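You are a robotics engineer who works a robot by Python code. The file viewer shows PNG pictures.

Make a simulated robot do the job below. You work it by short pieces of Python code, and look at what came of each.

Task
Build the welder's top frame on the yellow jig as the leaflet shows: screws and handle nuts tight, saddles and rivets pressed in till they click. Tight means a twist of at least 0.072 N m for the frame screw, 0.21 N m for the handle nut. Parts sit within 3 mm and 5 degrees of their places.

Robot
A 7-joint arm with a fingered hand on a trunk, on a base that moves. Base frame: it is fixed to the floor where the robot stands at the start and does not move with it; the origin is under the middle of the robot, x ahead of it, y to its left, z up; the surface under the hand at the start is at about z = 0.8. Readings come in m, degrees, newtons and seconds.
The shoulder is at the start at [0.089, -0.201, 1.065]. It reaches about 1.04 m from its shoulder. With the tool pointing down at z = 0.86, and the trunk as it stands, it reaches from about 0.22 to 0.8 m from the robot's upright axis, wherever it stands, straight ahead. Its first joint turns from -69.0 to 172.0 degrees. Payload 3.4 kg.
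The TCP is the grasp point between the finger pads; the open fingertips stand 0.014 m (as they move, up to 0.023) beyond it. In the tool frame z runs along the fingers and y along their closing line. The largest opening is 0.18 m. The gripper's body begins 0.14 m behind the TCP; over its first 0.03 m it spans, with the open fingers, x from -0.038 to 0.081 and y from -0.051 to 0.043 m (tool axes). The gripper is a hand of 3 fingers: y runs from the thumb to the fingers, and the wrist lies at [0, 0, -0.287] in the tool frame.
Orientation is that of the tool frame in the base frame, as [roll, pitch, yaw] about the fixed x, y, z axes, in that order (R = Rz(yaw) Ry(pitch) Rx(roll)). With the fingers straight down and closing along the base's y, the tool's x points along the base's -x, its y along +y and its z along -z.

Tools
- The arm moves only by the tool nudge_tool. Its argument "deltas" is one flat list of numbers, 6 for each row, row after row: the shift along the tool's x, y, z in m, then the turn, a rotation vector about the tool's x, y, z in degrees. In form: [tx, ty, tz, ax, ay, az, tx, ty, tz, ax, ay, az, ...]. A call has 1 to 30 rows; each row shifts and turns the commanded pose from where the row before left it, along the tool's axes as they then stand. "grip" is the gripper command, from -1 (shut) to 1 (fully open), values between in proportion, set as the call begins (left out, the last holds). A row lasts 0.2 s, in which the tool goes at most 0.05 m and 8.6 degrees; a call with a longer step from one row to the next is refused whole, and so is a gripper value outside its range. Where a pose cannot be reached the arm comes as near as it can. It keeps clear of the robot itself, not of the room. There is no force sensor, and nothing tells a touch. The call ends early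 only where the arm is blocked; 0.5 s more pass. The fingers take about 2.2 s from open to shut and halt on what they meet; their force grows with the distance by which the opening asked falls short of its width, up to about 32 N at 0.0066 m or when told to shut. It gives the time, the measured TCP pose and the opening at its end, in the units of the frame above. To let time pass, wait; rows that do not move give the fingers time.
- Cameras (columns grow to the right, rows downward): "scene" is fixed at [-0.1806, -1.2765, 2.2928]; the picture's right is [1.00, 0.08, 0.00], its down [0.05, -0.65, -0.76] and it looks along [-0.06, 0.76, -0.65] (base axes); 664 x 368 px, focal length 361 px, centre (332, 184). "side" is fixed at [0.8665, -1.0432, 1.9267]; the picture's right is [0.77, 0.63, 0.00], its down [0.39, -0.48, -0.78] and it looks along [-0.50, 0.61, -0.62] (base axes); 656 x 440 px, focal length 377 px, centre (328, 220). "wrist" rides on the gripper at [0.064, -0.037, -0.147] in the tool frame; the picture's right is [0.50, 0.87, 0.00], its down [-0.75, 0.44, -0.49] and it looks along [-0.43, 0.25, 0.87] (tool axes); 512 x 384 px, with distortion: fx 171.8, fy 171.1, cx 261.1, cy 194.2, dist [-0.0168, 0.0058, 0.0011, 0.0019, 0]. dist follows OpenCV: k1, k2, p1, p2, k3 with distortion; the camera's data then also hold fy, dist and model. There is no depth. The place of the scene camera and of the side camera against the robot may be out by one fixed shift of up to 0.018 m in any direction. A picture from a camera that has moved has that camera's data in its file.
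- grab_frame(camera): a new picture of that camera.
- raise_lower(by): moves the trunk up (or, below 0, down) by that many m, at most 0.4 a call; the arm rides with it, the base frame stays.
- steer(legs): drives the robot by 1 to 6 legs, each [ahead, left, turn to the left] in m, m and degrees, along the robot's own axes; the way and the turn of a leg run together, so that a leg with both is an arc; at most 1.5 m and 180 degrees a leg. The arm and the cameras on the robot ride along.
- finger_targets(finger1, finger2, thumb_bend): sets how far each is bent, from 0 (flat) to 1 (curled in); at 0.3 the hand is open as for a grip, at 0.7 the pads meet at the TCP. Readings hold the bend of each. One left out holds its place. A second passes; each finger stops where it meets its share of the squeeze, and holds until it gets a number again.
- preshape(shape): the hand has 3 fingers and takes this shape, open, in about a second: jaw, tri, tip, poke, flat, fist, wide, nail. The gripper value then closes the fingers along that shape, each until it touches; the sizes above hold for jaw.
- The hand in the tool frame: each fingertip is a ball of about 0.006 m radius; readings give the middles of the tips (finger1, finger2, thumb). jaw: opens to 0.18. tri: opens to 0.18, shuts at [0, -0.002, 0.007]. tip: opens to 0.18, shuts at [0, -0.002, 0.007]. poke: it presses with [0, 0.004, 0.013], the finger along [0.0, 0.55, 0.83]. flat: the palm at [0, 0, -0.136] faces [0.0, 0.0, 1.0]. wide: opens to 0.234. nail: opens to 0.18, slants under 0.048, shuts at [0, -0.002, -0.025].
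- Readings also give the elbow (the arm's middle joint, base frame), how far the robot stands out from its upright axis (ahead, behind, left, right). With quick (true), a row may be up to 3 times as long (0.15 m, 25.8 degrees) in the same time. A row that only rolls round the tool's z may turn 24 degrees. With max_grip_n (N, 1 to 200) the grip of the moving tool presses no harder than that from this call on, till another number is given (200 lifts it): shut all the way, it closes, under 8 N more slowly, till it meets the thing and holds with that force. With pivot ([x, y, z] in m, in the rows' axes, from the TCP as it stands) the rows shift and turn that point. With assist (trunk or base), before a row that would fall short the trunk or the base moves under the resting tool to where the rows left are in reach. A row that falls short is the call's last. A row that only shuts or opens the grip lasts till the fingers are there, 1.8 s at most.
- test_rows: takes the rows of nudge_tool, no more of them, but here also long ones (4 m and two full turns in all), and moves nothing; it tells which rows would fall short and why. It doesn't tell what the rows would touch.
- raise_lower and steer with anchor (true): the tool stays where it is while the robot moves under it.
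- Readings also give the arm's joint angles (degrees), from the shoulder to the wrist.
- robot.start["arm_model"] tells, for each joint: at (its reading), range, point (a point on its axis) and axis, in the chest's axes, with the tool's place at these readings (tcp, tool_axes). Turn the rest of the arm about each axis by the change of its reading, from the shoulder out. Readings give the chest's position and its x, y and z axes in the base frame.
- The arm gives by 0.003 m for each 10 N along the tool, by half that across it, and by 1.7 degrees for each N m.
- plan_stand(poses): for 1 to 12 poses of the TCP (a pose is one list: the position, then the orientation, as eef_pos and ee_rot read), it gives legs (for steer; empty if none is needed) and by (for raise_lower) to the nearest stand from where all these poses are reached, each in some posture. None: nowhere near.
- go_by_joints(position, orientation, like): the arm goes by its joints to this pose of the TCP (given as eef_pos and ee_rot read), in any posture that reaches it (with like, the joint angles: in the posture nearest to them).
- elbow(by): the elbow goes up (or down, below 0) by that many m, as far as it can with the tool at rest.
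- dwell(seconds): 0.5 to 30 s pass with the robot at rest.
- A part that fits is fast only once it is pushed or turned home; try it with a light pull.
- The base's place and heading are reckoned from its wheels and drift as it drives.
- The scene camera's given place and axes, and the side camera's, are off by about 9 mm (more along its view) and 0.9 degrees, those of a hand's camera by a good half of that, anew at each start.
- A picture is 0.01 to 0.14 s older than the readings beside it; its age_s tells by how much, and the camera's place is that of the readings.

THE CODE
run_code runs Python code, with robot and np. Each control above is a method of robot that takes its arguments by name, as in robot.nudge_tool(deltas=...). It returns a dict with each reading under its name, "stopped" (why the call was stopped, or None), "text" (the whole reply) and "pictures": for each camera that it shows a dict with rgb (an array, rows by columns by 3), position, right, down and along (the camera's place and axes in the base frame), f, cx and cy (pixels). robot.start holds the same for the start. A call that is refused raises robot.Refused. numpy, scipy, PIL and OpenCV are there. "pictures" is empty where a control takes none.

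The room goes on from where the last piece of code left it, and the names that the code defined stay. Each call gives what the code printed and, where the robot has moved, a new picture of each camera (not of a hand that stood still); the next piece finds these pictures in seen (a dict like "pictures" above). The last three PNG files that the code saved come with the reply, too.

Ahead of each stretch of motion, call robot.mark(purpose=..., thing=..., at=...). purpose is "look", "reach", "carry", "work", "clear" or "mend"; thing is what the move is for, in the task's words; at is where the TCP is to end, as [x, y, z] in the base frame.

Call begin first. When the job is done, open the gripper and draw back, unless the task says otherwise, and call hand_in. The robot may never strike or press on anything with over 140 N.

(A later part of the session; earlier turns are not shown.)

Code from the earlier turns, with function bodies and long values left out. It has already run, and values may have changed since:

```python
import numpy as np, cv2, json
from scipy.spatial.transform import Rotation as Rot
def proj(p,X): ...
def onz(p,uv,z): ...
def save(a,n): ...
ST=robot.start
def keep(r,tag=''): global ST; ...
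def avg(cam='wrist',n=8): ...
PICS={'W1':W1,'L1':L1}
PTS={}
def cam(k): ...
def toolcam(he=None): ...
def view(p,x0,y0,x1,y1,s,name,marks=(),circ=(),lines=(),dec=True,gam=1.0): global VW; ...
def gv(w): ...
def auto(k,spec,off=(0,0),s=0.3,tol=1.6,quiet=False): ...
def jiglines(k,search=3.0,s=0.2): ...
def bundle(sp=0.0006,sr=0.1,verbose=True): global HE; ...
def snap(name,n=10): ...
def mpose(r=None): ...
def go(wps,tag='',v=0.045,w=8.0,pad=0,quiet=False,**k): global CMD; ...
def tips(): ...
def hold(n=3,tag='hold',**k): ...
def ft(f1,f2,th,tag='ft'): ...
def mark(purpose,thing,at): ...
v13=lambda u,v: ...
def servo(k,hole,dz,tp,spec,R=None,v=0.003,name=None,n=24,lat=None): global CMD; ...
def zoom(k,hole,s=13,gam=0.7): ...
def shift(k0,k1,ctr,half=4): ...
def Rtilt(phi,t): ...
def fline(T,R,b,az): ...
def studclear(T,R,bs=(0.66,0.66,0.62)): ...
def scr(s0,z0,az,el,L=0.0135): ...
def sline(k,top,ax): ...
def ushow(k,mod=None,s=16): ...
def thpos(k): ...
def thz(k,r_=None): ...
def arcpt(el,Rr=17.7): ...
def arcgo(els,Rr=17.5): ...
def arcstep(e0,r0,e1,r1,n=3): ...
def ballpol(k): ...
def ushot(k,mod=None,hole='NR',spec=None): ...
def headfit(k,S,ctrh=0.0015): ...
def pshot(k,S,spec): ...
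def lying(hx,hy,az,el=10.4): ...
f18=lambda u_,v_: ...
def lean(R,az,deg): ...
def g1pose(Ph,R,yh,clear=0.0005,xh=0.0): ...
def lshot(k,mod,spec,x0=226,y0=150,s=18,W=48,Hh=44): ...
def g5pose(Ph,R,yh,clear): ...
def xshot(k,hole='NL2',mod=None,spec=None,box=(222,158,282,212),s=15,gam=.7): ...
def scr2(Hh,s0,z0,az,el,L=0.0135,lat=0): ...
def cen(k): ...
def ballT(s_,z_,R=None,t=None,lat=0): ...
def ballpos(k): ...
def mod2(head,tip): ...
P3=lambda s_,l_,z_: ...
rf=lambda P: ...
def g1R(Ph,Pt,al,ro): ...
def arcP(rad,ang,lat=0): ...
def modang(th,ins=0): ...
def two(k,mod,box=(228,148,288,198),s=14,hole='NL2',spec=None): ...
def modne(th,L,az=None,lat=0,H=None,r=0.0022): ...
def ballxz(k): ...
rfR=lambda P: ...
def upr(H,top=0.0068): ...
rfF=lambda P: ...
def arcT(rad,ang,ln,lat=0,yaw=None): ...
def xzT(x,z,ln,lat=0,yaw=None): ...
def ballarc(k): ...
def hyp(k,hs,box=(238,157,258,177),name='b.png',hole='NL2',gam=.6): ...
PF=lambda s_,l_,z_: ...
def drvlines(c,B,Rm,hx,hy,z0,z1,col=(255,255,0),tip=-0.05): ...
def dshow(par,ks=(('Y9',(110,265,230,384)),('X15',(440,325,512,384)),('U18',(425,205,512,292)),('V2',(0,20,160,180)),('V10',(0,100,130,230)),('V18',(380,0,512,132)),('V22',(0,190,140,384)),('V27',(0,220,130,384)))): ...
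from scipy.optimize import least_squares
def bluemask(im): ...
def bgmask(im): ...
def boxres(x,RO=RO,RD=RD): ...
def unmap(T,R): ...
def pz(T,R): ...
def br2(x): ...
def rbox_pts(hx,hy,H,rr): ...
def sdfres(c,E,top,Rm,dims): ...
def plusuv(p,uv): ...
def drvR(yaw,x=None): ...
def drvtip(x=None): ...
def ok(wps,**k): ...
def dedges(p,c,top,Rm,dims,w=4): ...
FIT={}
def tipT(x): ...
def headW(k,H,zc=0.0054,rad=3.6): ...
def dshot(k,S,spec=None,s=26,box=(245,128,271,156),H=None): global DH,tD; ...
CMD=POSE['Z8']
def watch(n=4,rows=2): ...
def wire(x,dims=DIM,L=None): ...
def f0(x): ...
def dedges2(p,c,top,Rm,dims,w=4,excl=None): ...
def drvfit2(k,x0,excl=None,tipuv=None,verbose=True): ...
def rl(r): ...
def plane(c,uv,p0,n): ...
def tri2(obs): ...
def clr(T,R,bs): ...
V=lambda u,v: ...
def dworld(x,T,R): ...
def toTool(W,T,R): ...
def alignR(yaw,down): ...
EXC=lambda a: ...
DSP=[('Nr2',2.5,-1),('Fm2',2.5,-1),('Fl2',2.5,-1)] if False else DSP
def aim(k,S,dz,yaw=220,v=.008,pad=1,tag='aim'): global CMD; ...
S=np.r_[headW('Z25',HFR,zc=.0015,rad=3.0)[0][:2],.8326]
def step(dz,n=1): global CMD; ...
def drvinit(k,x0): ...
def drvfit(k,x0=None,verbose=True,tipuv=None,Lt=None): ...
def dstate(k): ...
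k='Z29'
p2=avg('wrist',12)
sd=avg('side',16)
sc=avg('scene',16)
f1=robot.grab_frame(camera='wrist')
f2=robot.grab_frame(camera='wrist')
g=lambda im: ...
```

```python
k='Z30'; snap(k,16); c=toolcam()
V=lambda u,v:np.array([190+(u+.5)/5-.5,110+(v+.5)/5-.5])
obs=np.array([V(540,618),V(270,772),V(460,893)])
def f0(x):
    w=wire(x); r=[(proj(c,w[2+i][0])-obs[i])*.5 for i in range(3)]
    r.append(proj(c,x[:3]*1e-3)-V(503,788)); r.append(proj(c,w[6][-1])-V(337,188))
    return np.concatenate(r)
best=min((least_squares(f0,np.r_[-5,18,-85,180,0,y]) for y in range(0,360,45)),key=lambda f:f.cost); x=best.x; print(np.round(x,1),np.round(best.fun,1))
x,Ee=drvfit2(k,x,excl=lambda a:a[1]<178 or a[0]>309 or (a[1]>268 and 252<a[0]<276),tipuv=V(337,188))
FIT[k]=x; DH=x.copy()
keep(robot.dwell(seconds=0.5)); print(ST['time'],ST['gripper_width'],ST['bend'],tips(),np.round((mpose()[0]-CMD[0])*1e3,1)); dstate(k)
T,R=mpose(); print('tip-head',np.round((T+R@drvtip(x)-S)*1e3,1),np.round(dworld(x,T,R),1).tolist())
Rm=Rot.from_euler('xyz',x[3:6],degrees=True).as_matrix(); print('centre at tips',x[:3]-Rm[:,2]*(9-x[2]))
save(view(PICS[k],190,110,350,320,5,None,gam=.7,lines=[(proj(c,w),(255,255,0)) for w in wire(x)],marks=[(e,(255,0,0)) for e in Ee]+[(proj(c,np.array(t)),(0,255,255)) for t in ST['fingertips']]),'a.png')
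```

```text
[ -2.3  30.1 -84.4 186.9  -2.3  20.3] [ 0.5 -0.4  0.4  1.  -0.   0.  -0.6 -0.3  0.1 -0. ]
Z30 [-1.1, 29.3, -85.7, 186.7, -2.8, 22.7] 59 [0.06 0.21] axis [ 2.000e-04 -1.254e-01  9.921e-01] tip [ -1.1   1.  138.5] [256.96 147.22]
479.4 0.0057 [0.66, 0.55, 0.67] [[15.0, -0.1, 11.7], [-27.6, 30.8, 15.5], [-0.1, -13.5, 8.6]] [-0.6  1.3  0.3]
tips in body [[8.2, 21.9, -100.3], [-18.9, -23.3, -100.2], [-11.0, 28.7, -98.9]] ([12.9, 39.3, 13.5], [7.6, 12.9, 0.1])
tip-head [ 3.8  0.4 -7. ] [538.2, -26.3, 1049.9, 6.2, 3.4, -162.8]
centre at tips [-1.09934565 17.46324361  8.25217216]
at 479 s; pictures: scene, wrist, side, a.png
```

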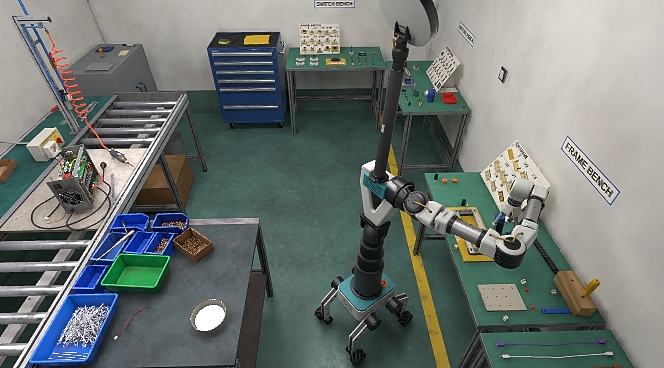

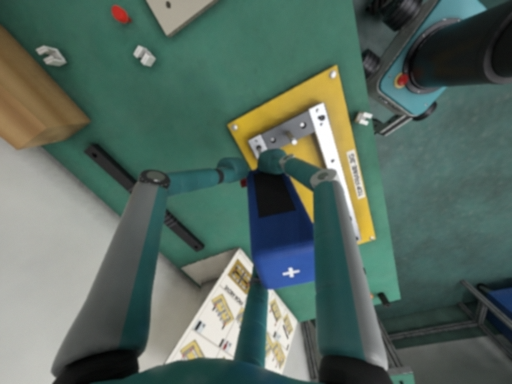

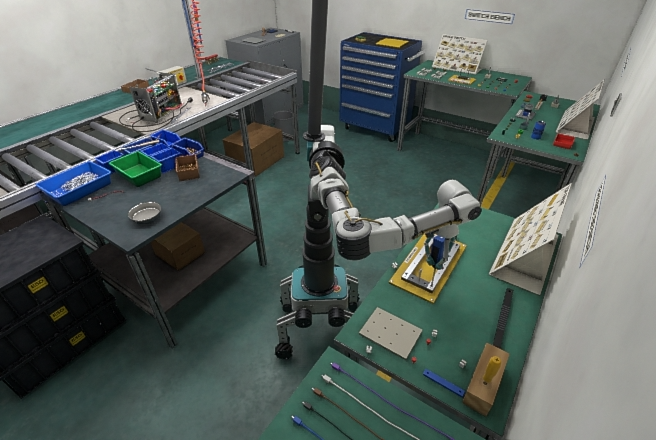

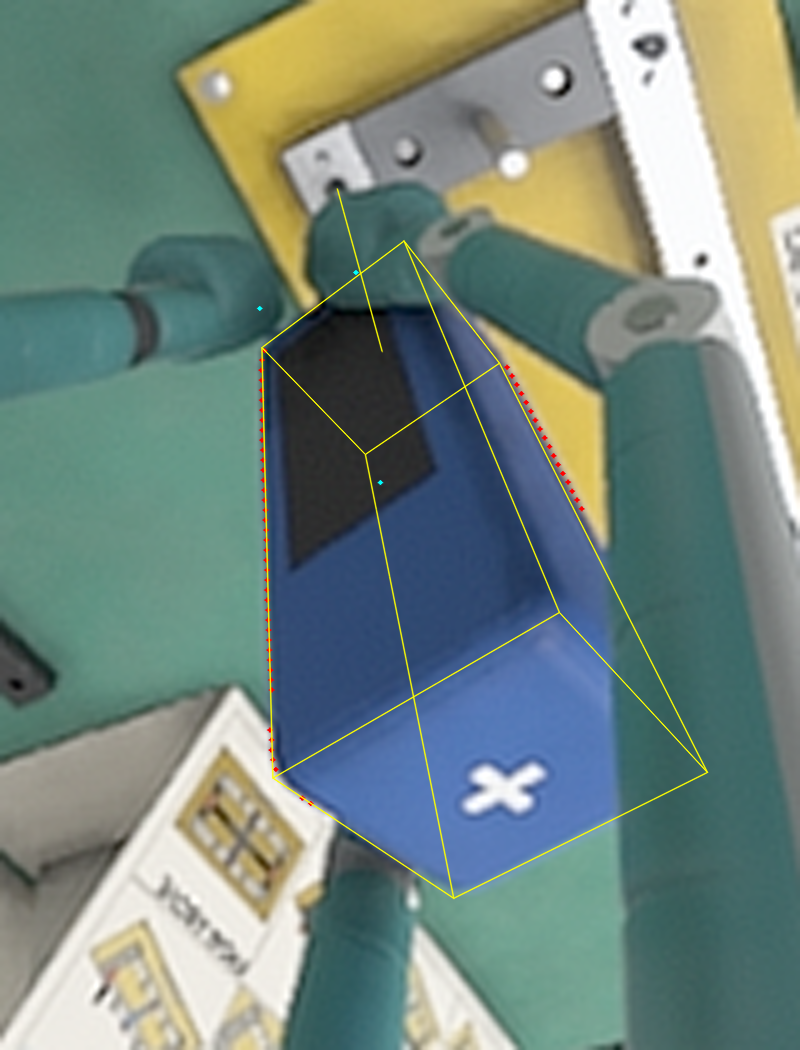

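```python
mark('mend','cordless driver',CMD[0]+[0,0,.0025])
o=step(.0025)
print(tips(),ST['bend'])
k='Z31'; snap(k,12)
save(view(PICS[k],190,110,350,320,5,None,gam=.7,marks=[(proj(c,np.array(t)),(0,255,255)) for t in ST['fingertips']]),'a.png')
```

```text
t 480.1 z 965.8 e -0.5 lat [8.4, 18.4] rad [6.4, 36.9, 11.9] w 0.0 yaw -0.18 xy [-1.2  0.7]
[[9.7, -4.1, 11.2], [-22.7, 34.4, 16.6], [0.1, -11.9, 6.9]] [0.69, 0.55, 0.67]
at 480 s; pictures: scene, wrist, side, a.png
```

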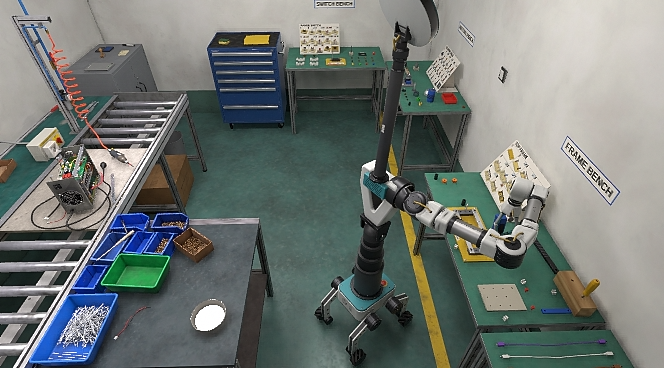

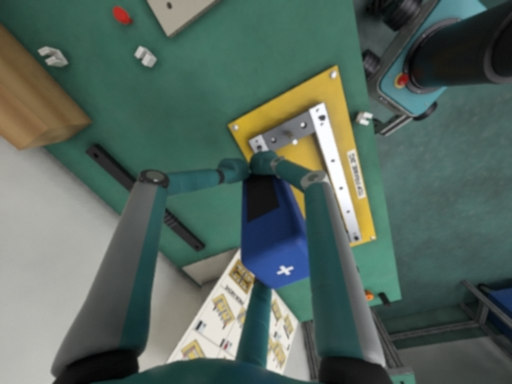

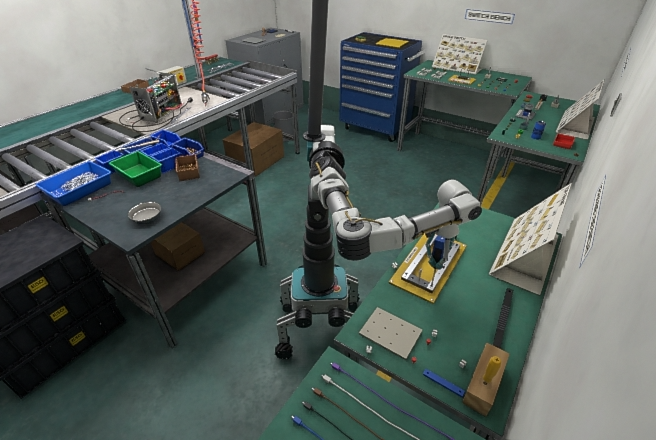

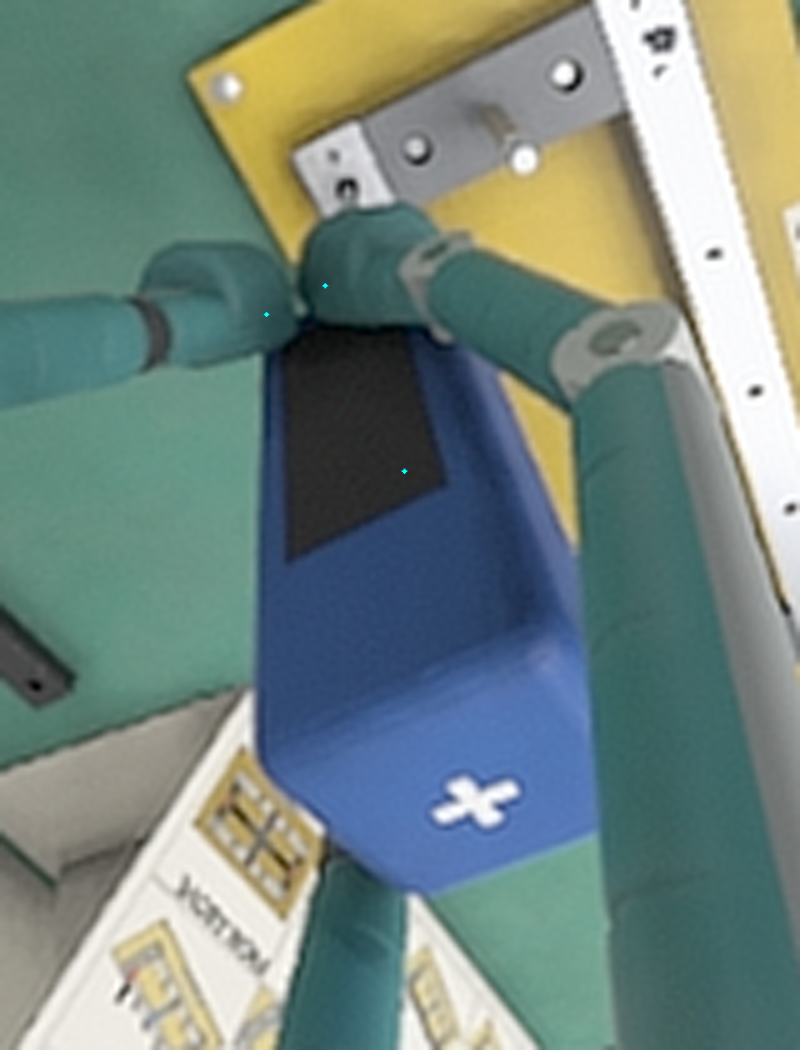

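```python
V=lambda u,v:np.array([190+(u+.5)/5-.5,110+(v+.5)/5-.5])
EX2=lambda a:a[1]<182 or a[0]>302 or (a[1]>272 and 250<a[0]<274)
def fit3(k,obs,pl,tip,excl,tipw=True):
    def f0(x):
        w=wire(x); r=[(proj(c,w[2+i][0])-obs[i])*.5 for i in range(len(obs))]
        r.append(proj(c,x[:3]*1e-3)-pl); r.append(proj(c,w[6][-1])-tip)
        return np.concatenate(r)
    best=min((least_squares(f0,np.r_[-5,18,-85,180,0,y]) for y in range(0,360,45)),key=lambda f:f.cost); x=best.x; print(np.round(x,1),np.round(best.fun,1))
    return drvfit2(k,x,excl=excl,tipuv=tip if tipw else None)
x,Ee=fit3(k,np.array([V(535,628),V(255,757),V(410,900)]),V(475,802),V(347,190),EX2)
x2,_=drvfit2(k,x,excl=EX2)
FIT[k]=x; DH=x.copy(); dstate(k)
T,R=mpose(); print('tip-head',np.round((T+R@drvtip(x)-S)*1e3,1),np.round(dworld(x,T,R),1).tolist())
Rm=Rot.from_euler('xyz',x[3:6],degrees=True).as_matrix(); print('centre at tips',x[:3]-Rm[:,2]*(9-x[2]))
a=view(PICS[k],190,110,350,320,5,None,gam=.7,lines=[(proj(c,w),(255,255,0)) for w in wire(x)],marks=[(e,(255,0,0)) for e in Ee])
b=view(PICS[k],245,135,275,170,30,None,gam=.9); save(np.hstack([a,b]),'a.png')
sd=avg('side',12); save(view(sd,410,225,460,295,14,None,dec=False),'b.png')
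```

```text
[ -5.5  28.3 -84.5 185.9  -1.6  27.6] [ 1.   0.4 -0.5  1.3  0.3  0.  -0.5 -0.9  0.2  0.1]
Z31 [-4.5, 27.9, -85.7, 185.8, -2.1, 31.0] 53 [0.12 0.25] axis [ 0.0203 -0.105   0.9943] tip [1.00e-01 4.20e+00 1.39e+02] [258.96 147.49]
Z31 [-5.1, 28.3, -85.2, 186.9, -1.8, 31.7] 54 [0.07 0.14] axis [ 0.0369 -0.1179  0.9923] tip [  3.3   1.6 139. ] [258.57 145.1 ]
tips in body [[-0.8, 24.8, -100.0], [-8.5, -25.2, -100.6], [-13.2, 27.0, -96.3]] ([6.4, 36.9, 11.9], [8.4, 18.4, -0.1])
tip-head [ 0.3  1.2 -5.8] [541.1, -25.6, 1051.6, 5.3, 2.6, -171.2]
centre at tips [-2.5629114  17.98432655  8.45683661]
at 480 s; pictures: a.png, b.png
```

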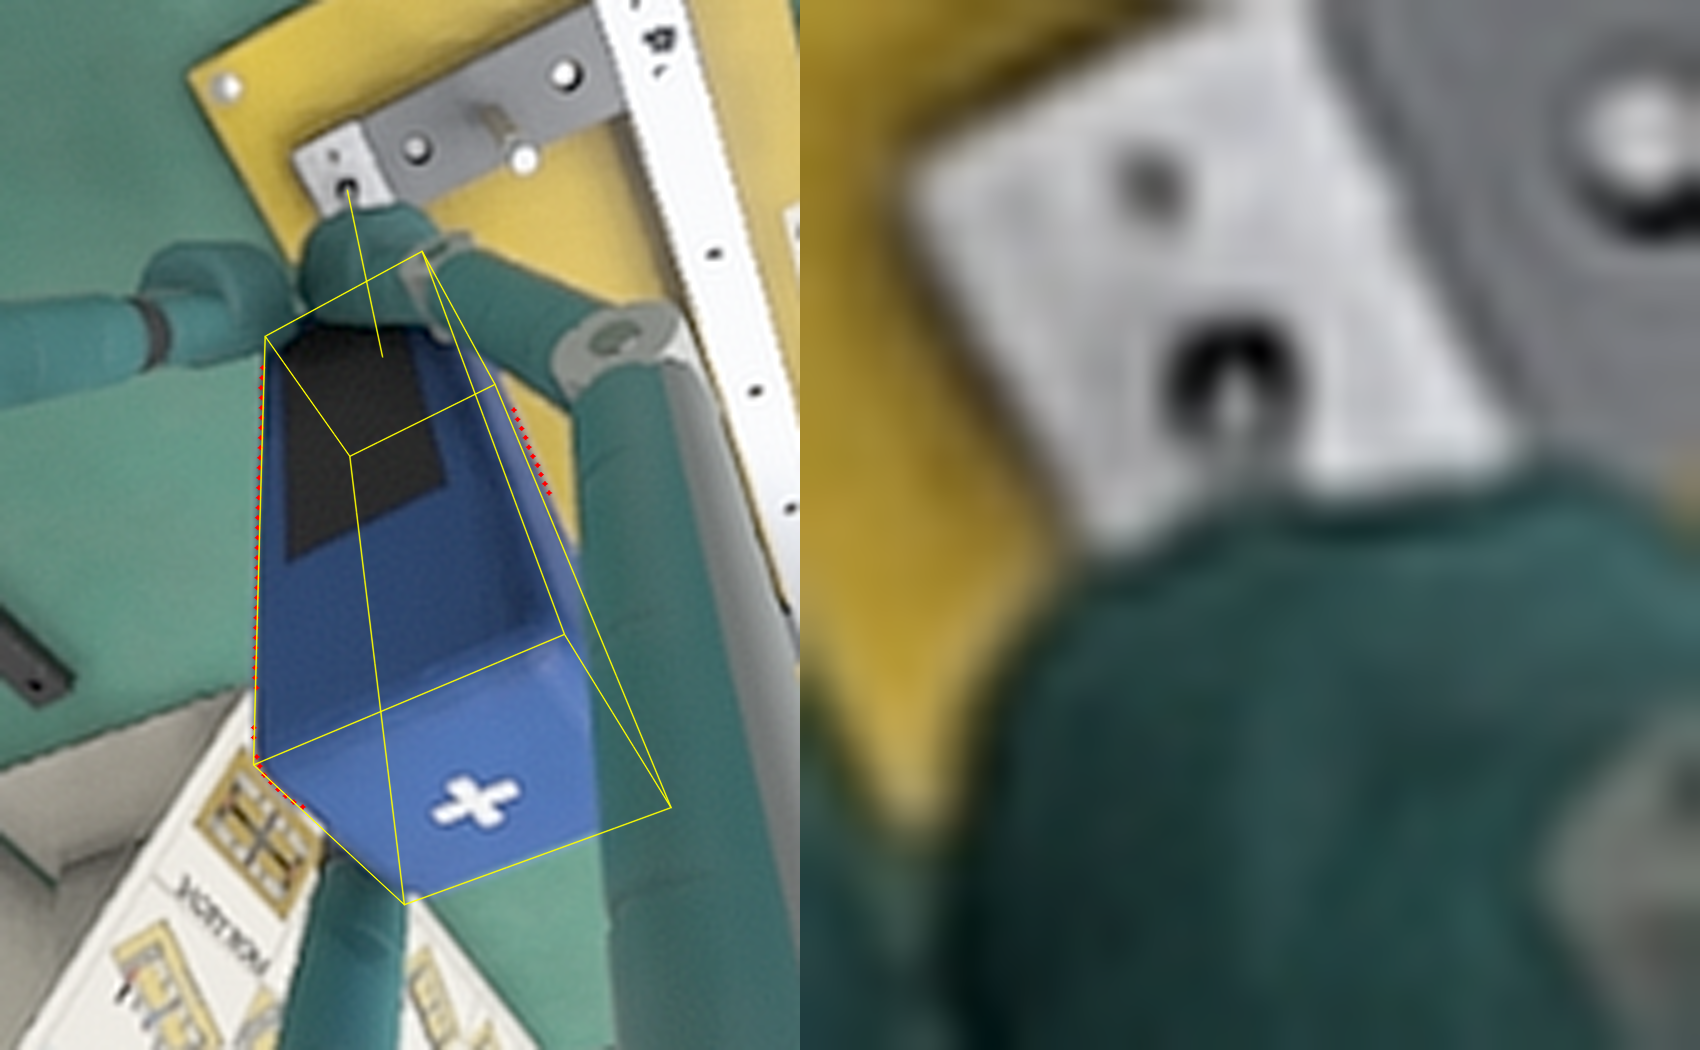

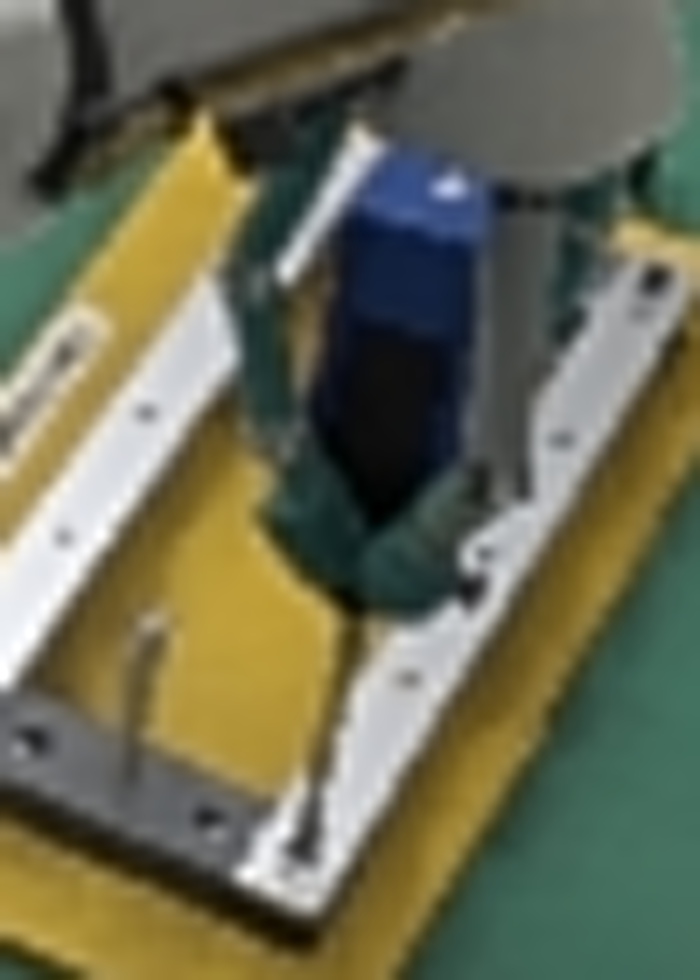

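```python
def pivot_wps(Rw,P,n,dz=0,start=None):
    T,R=start or CMD; rv=Rot.from_matrix(Rw).as_rotvec(); out=[]
    for i in range(1,n+1):
        Q=Rot.from_rotvec(rv*i/n).as_matrix(); out.append((P+Q@(T-P)+[0,0,dz*i/n],Q@R))
    return out
def rot_to(a,b):
    ax=np.cross(a,b); s=np.linalg.norm(ax); return Rot.from_rotvec(ax/s*np.arctan2(s,a@b)).as_matrix()
T,R=mpose(); up=(R@Rot.from_euler('xyz',DH[3:6],degrees=True).as_matrix())[:,2]
d=R@np.array([-.55,-.83,0]); d[2]=0; d/=np.linalg.norm(d); want=np.array([0,0,1.])+d*np.tan(np.radians(3.5)); want/=np.linalg.norm(want)
PV=S-[0,0,.002]-(T-CMD[0])
wps=pivot_wps(rot_to(up,want),PV,7,dz=.0005)
assert ok(wps)
mark('mend','cordless driver',wps[-1][0])
go(wps,'Z32'); print(tips(),ST['bend'])
k='Z32'; snap(k,12); x,Ee=drvfit2(k,DH,excl=EX2); x,Ee=drvfit2(k,x,excl=EX2); FIT[k]=x; dstate(k)
T,R=mpose(); print('tip-head',np.round((T+R@drvtip(x)-S)*1e3,1),np.round(dworld(x,T,R),1).tolist())
a=view(PICS[k],190,110,350,320,5,None,gam=.7,lines=[(proj(c,w),(255,255,0)) for w in wire(x)],marks=[(e,(255,0,0)) for e in Ee])
b=view(PICS[k],245,135,275,170,30,None,gam=.9); save(np.hstack([a,b]),'a.png')
```

```text
t 482.0 pos [573.9 -62.7 966.7] w 0.0 q [ 130   87 -121   98  -79   93  103] err [0.6 1.  2. ] [-0.14 -0.35 -0.15]
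[[9.8, -4.9, 11.5], [-21.7, 35.6, 16.1], [0.1, -11.9, 6.9]] [0.69, 0.55, 0.67]
Z32 [-6.1, 28.0, -84.6, 187.1, -1.1, 29.0] 51 [0.07 0.31] axis [ 0.0429 -0.1173  0.9922] tip [  3.6   1.5 139.6] [258.6  144.78]
Z32 [-6.0, 28.0, -84.6, 187.1, -1.1, 29.1] 51 [0.08 0.31] axis [ 0.0429 -0.1172  0.9922] tip [  3.7   1.5 139.6] [258.61 144.77]
tips in body [[-0.2, 24.3, -99.9], [-8.0, -26.6, -98.4], [-12.2, 26.2, -95.7]] ([6.0, 36.6, 11.9], [9.1, 20.0, -0.1])
tip-head [ 0.9 -1.9 -3.6] [570.0, -47.2, 1054.5, -0.5, -3.7, -169.3]
at 482 s; pictures: scene, wrist, side, a.png
```

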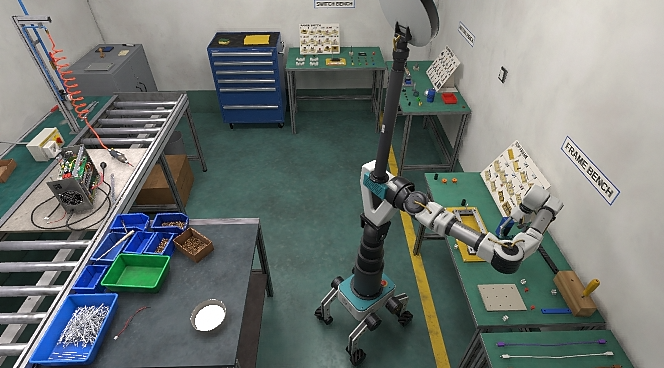

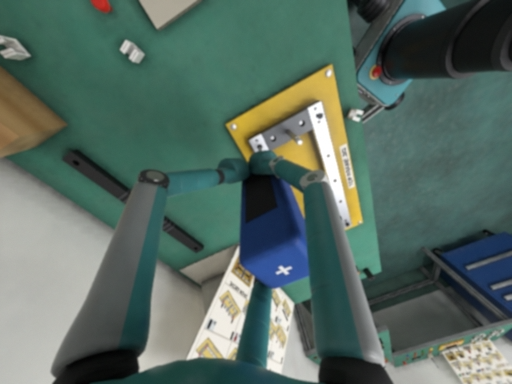

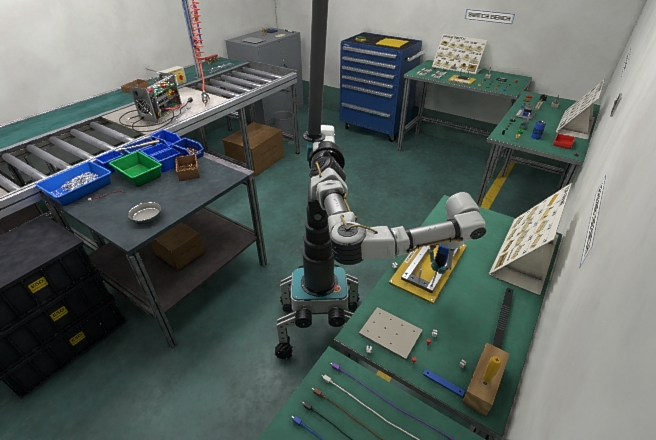

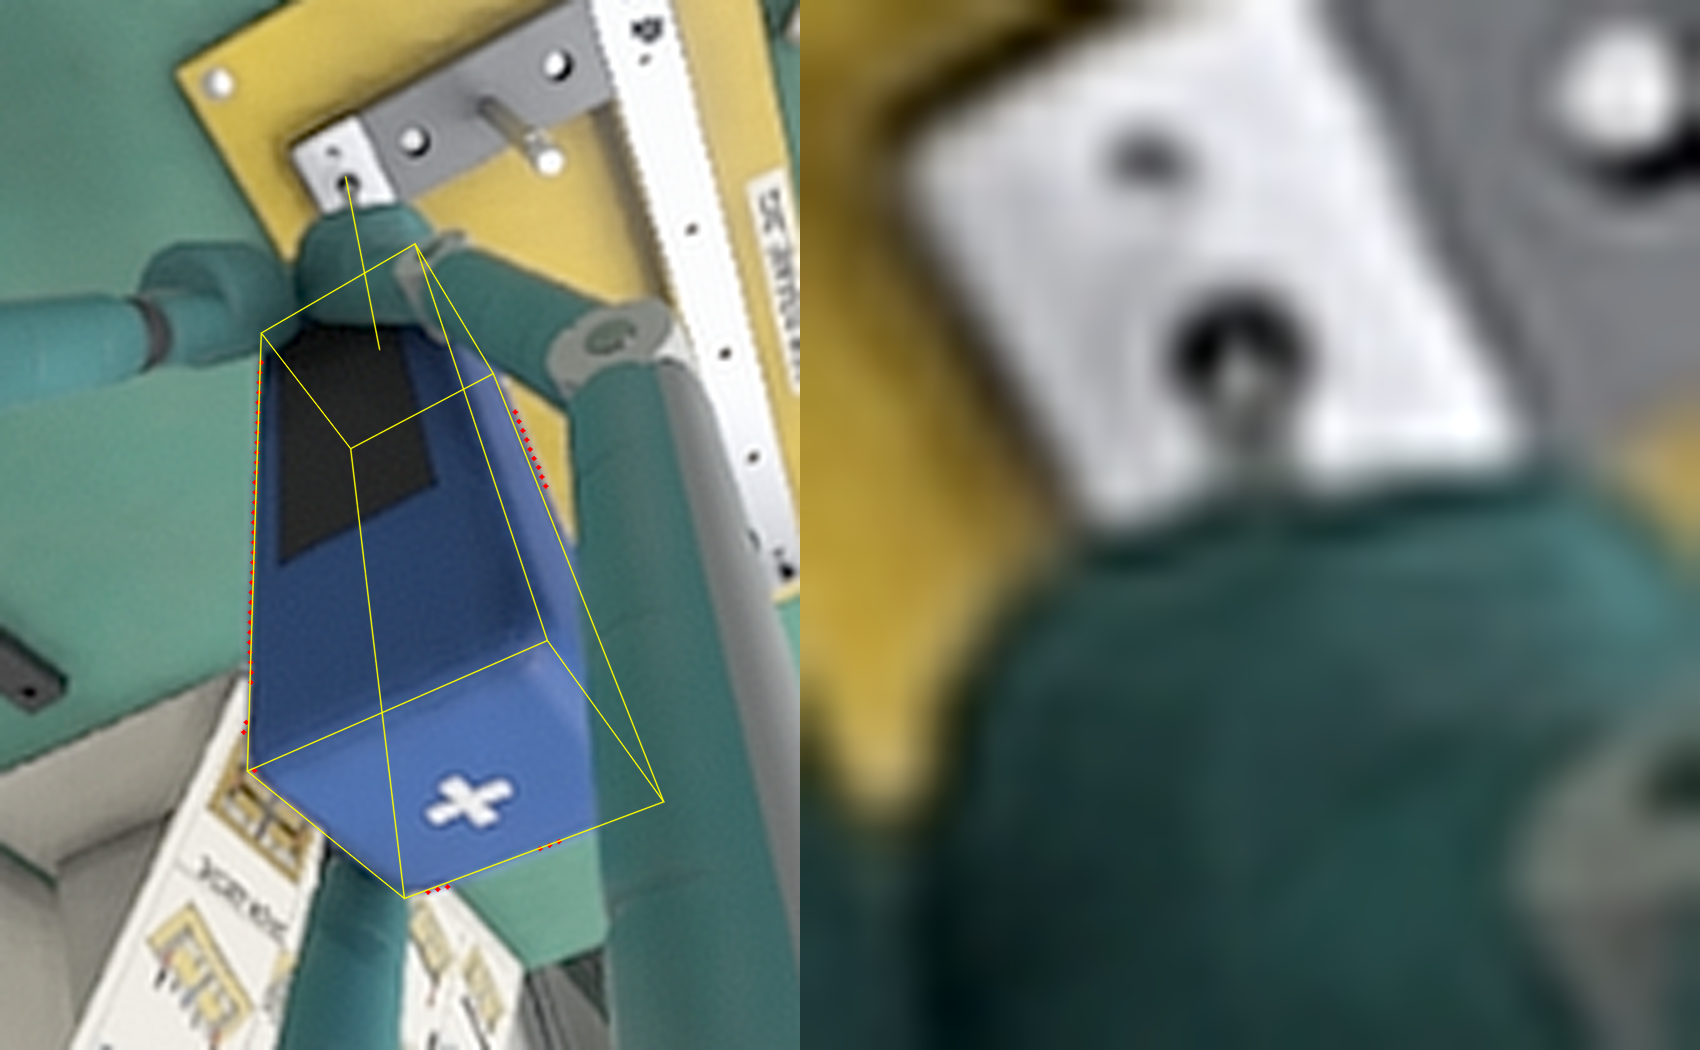

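```python
o=step(-.0012)
ft(0.587,0.58,0.627); print(rl(ST))
k='Z33'; snap(k,12)
a=view(PICS[k],180,110,340,320,5,None,gam=.7,marks=[(proj(c,np.array(t)),(0,255,255)) for t in ST['fingertips']])
b=view(PICS[k],245,135,275,170,30,None,gam=.9); save(np.hstack([a,b]),'a.png')
```

```text
t 482.6 z 964.2 e 0.7 lat [9.1, 20.0] rad [6.0, 36.6, 11.9] w 0.0 yaw -0.15 xy [-1.1 -0.1]
t 483.9 None w 0.0344 bend [0.58, 0.57, 0.63] tips [[29.0, 16.4, 8.1], [-32.2, 18.9, 8.1], [0.4, -24.7, 8.3]] err [-1.2  0.1  0.4]
([33.3, 37.3, 24.7], [0.3, 0.3, -0.4], [8.1, 8.1, 8.3])
at 484 s; pictures: scene, wrist, side, a.png
```

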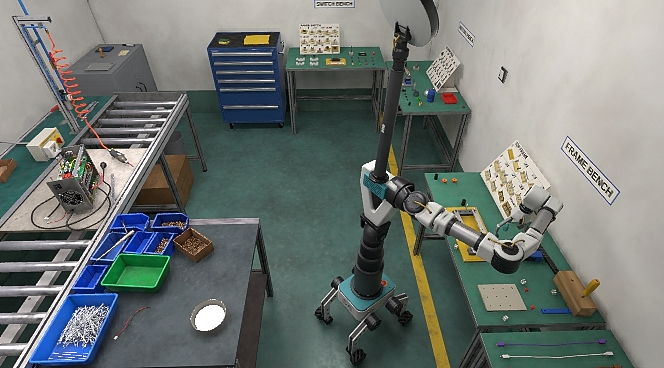

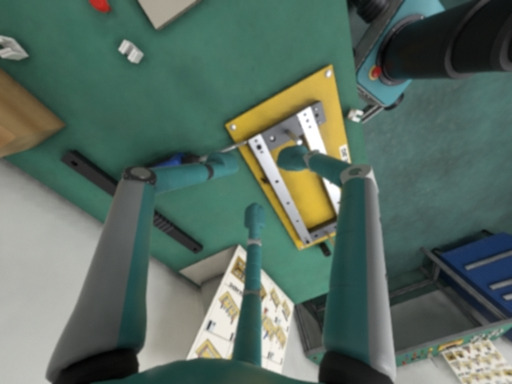

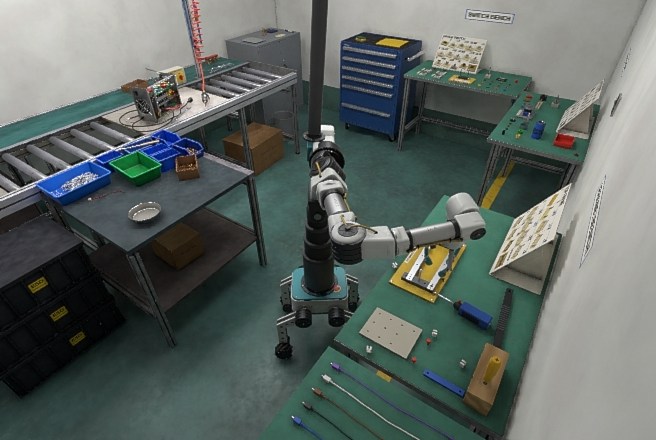

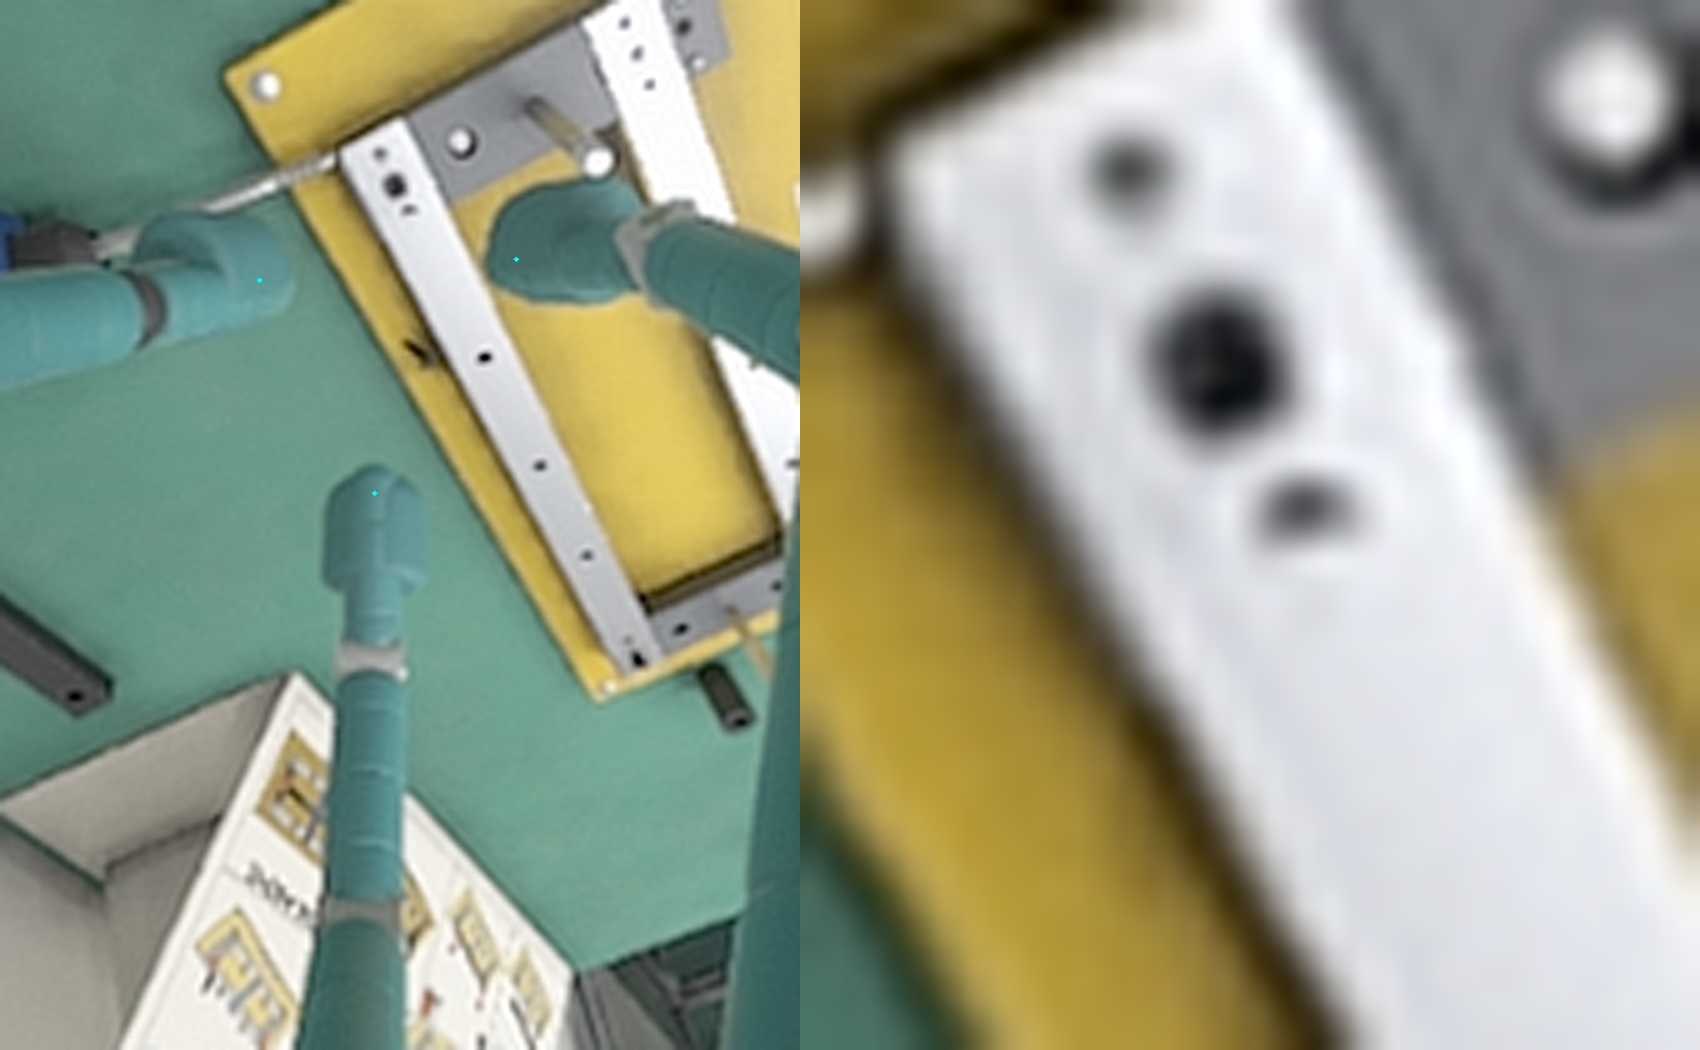

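```python
k='Z33'; snap(k,32)
save(view(PICS[k],200,50,400,270,7,None,gam=.9),'a.png')
sd=avg('side',32); sc=avg('scene',32)
save(view(sd,350,195,530,420,6,None,dec=False),'b.png')
save(np.hstack([view(sc,415,165,605,330,5,None,dec=False),view(PICS[k],0,0,240,264,3.125,None,gam=.9)[:825]]),'c.png')
```

```text
at 484 s; pictures: a.png, b.png, c.png
```

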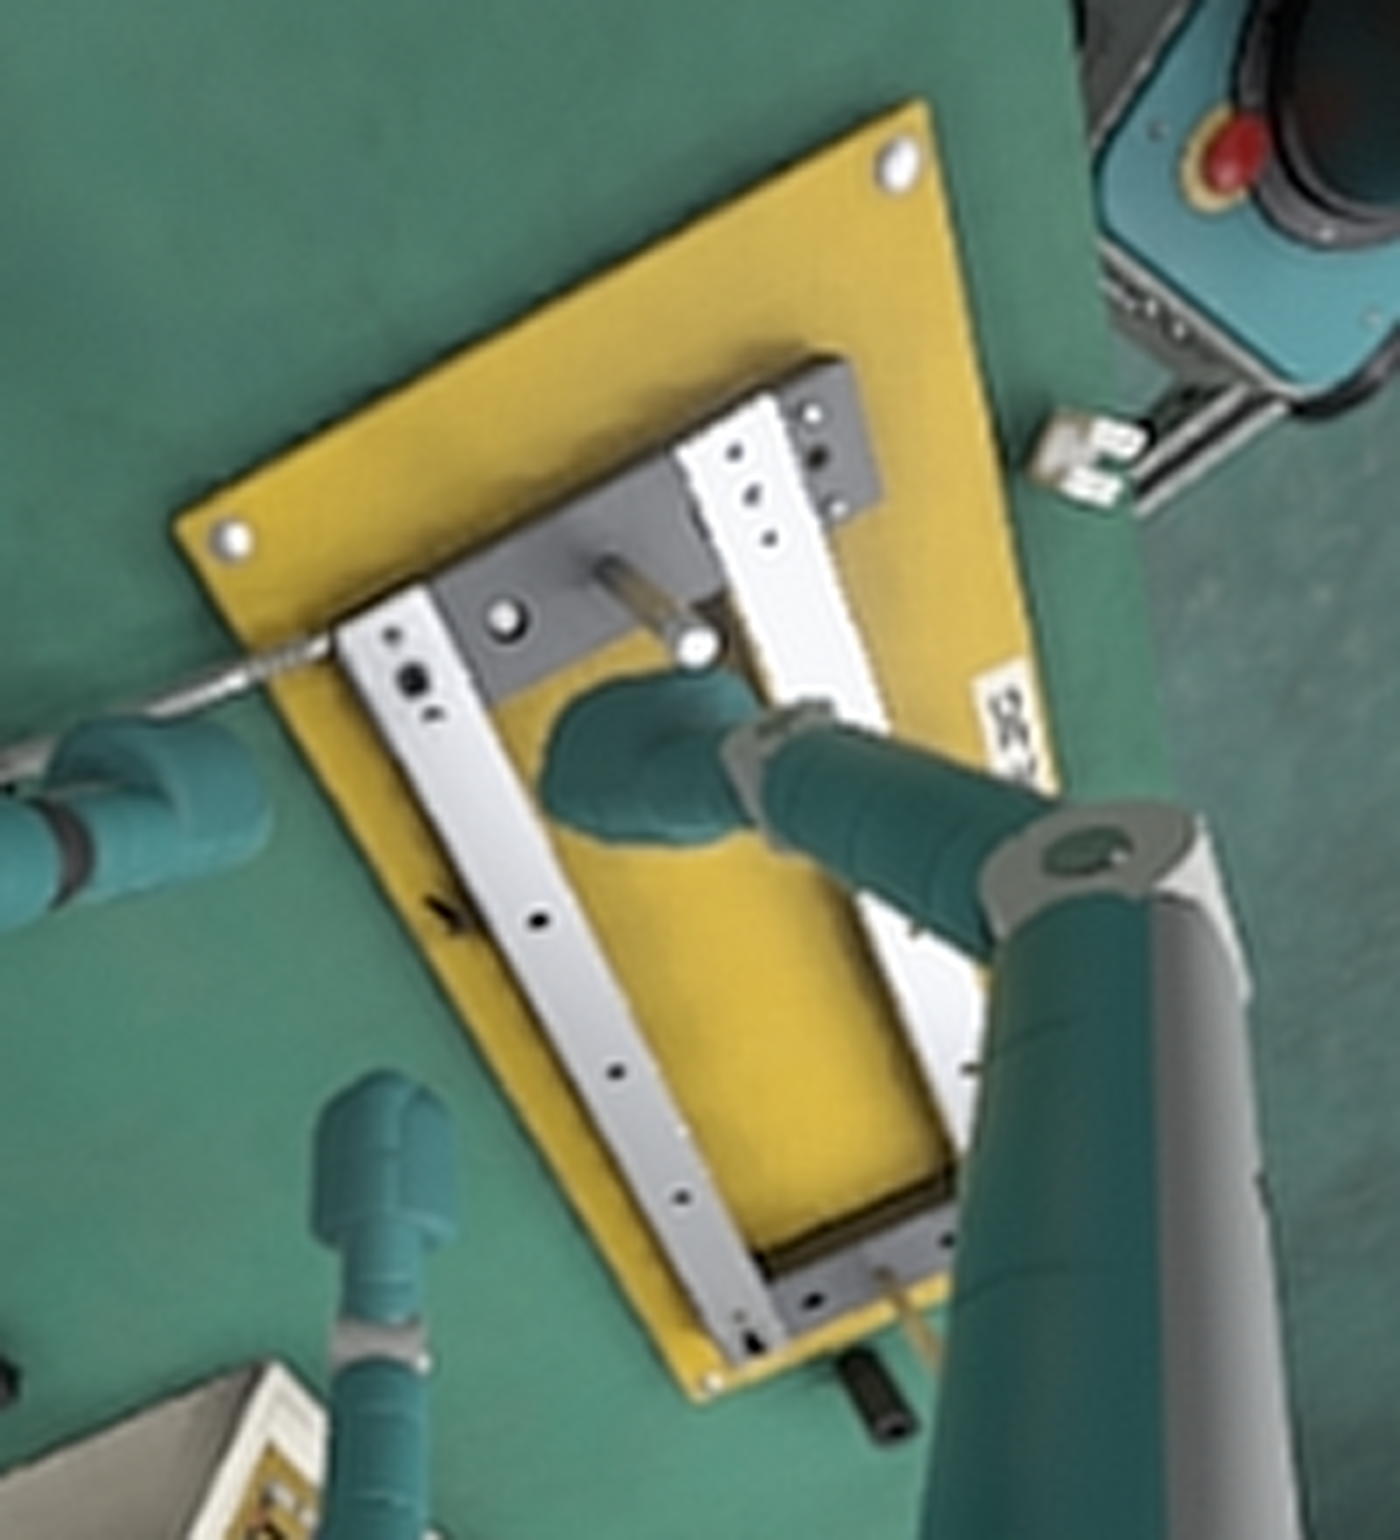

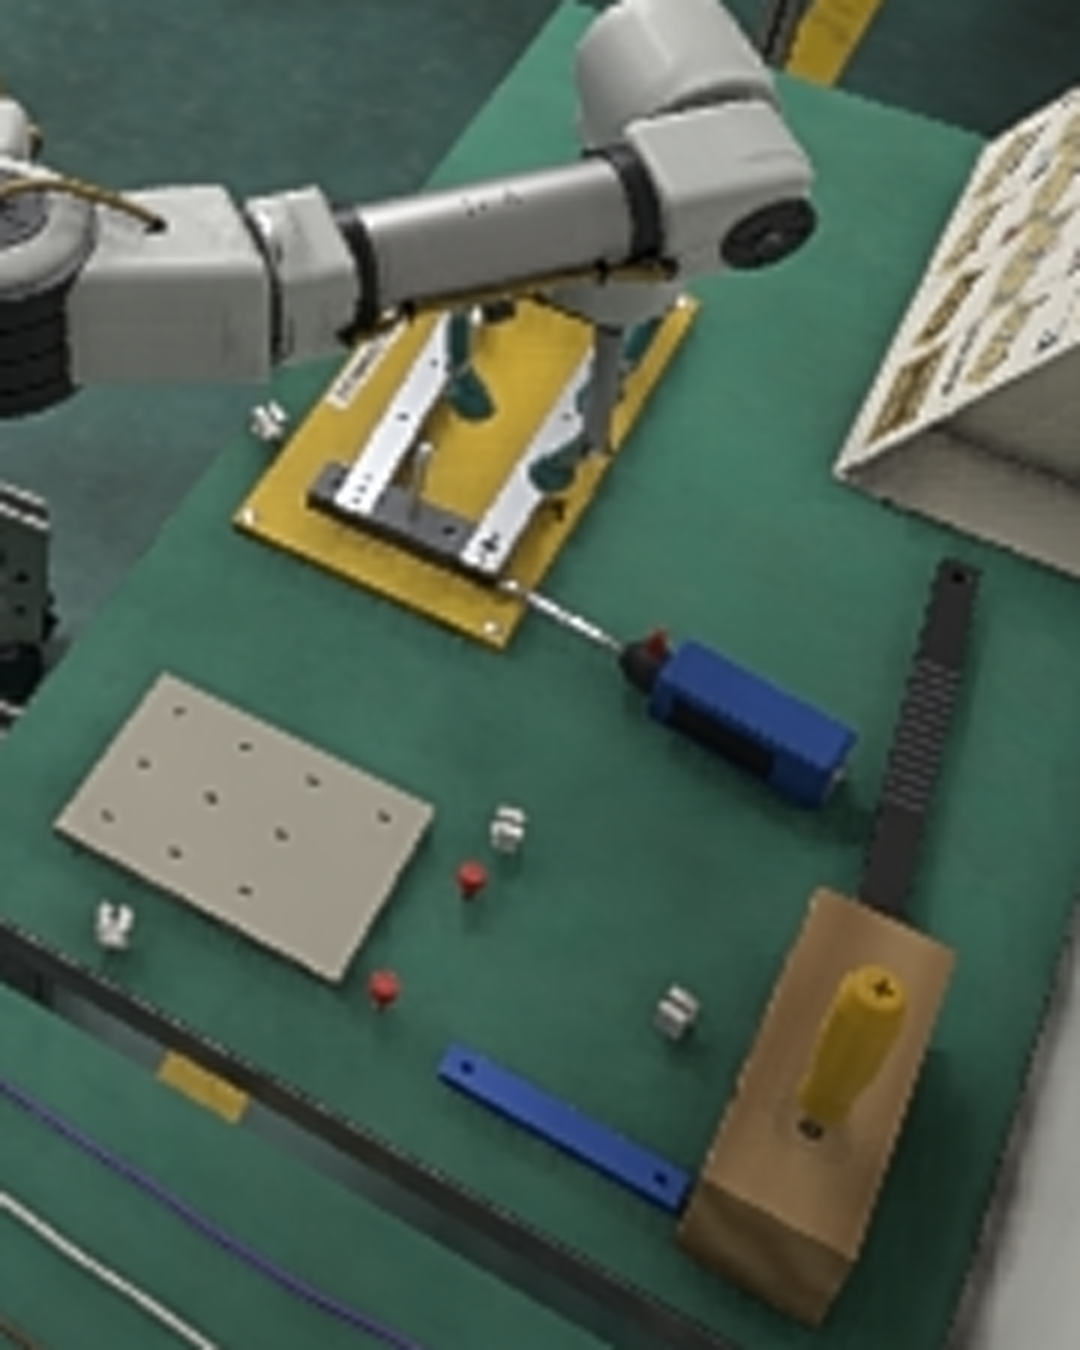

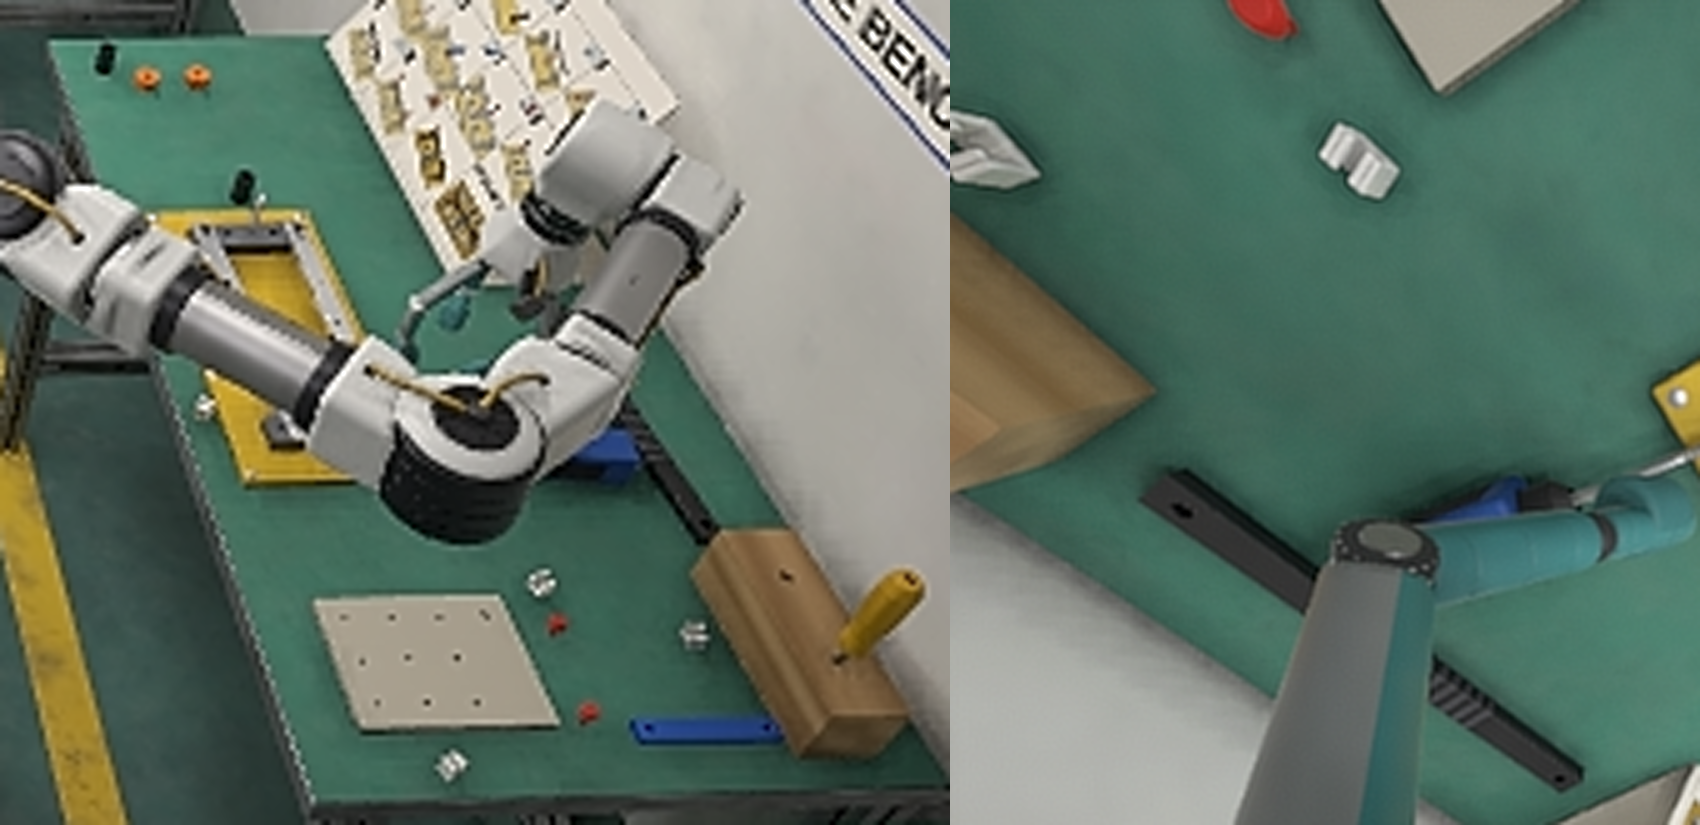

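```python
k='Z33'; auto(k,[s for s in DSP if s[0]!='Nr2'],quiet=True); print(jiglines(k)); bundle(verbose=[k]); c=cam(k)
names=['C0','C1','C2','Cstud','Cno','Cni','Cfo','Cfi','FR','FL2','NL2','Dstud','D1','D2','Fm2','Fl2','Nr2','Nm2','Nl2','S0']
save(view(PICS[k],220,60,350,260,8,None,gam=.9,marks=[(proj(c,PTS[n]),(255,0,0)) for n in names]),'a.png')
V=lambda u,v:np.array([200+(u+.5)/7-.5,50+(v+.5)/7-.5])
for n,uv,z in [('railhole',(753,494),.8302),('d1',(735,452),.8302),('d2',(769,538),.8302),('Nr',(916,932),.8302),('Nm',(972,1070),.8302),('screwA',(428,900),.812),('screwB',(462,928),.813),('bit',(335,640),.821)]:
    print(n,np.round(onz(c,V(*uv),z)*1e3,1))
```

```text
JcLn-JcLf:18 JcLf-JcRf:65 JcRf-JcRn:70 JcRn-JcLn:23 
HE [ 0.94  9.36 -5.  ] [ 0.259 -0.262  0.032] cost 589.5 2548 ('B', [-0.2, 6.5, 0.2], [0.03, -0.06, 0.12])
Z33 n 2 rms 0.36 d [0.1 1.  0.1] [-0.04 -0.01 -0.12] sd [0.3 0.3 0.4] [] lines [[-0.4, 0.1], [-0.1, -0.1], [-0.1, -0.1], [0.1, 0.1]]
railhole [467.7 -56.4 830.2]
d1 [469.7 -66.7 830.2]
d2 [466.  -45.4 830.2]
Nr [446.2  79.3 830.2]
Nm [435.3 139.2 830.2]
screwA [573.1  20.7 812. ]
screwB [567.3  32.7 813. ]
bit [568.7 -59.5 821. ]
at 484 s; pictures: a.png
```

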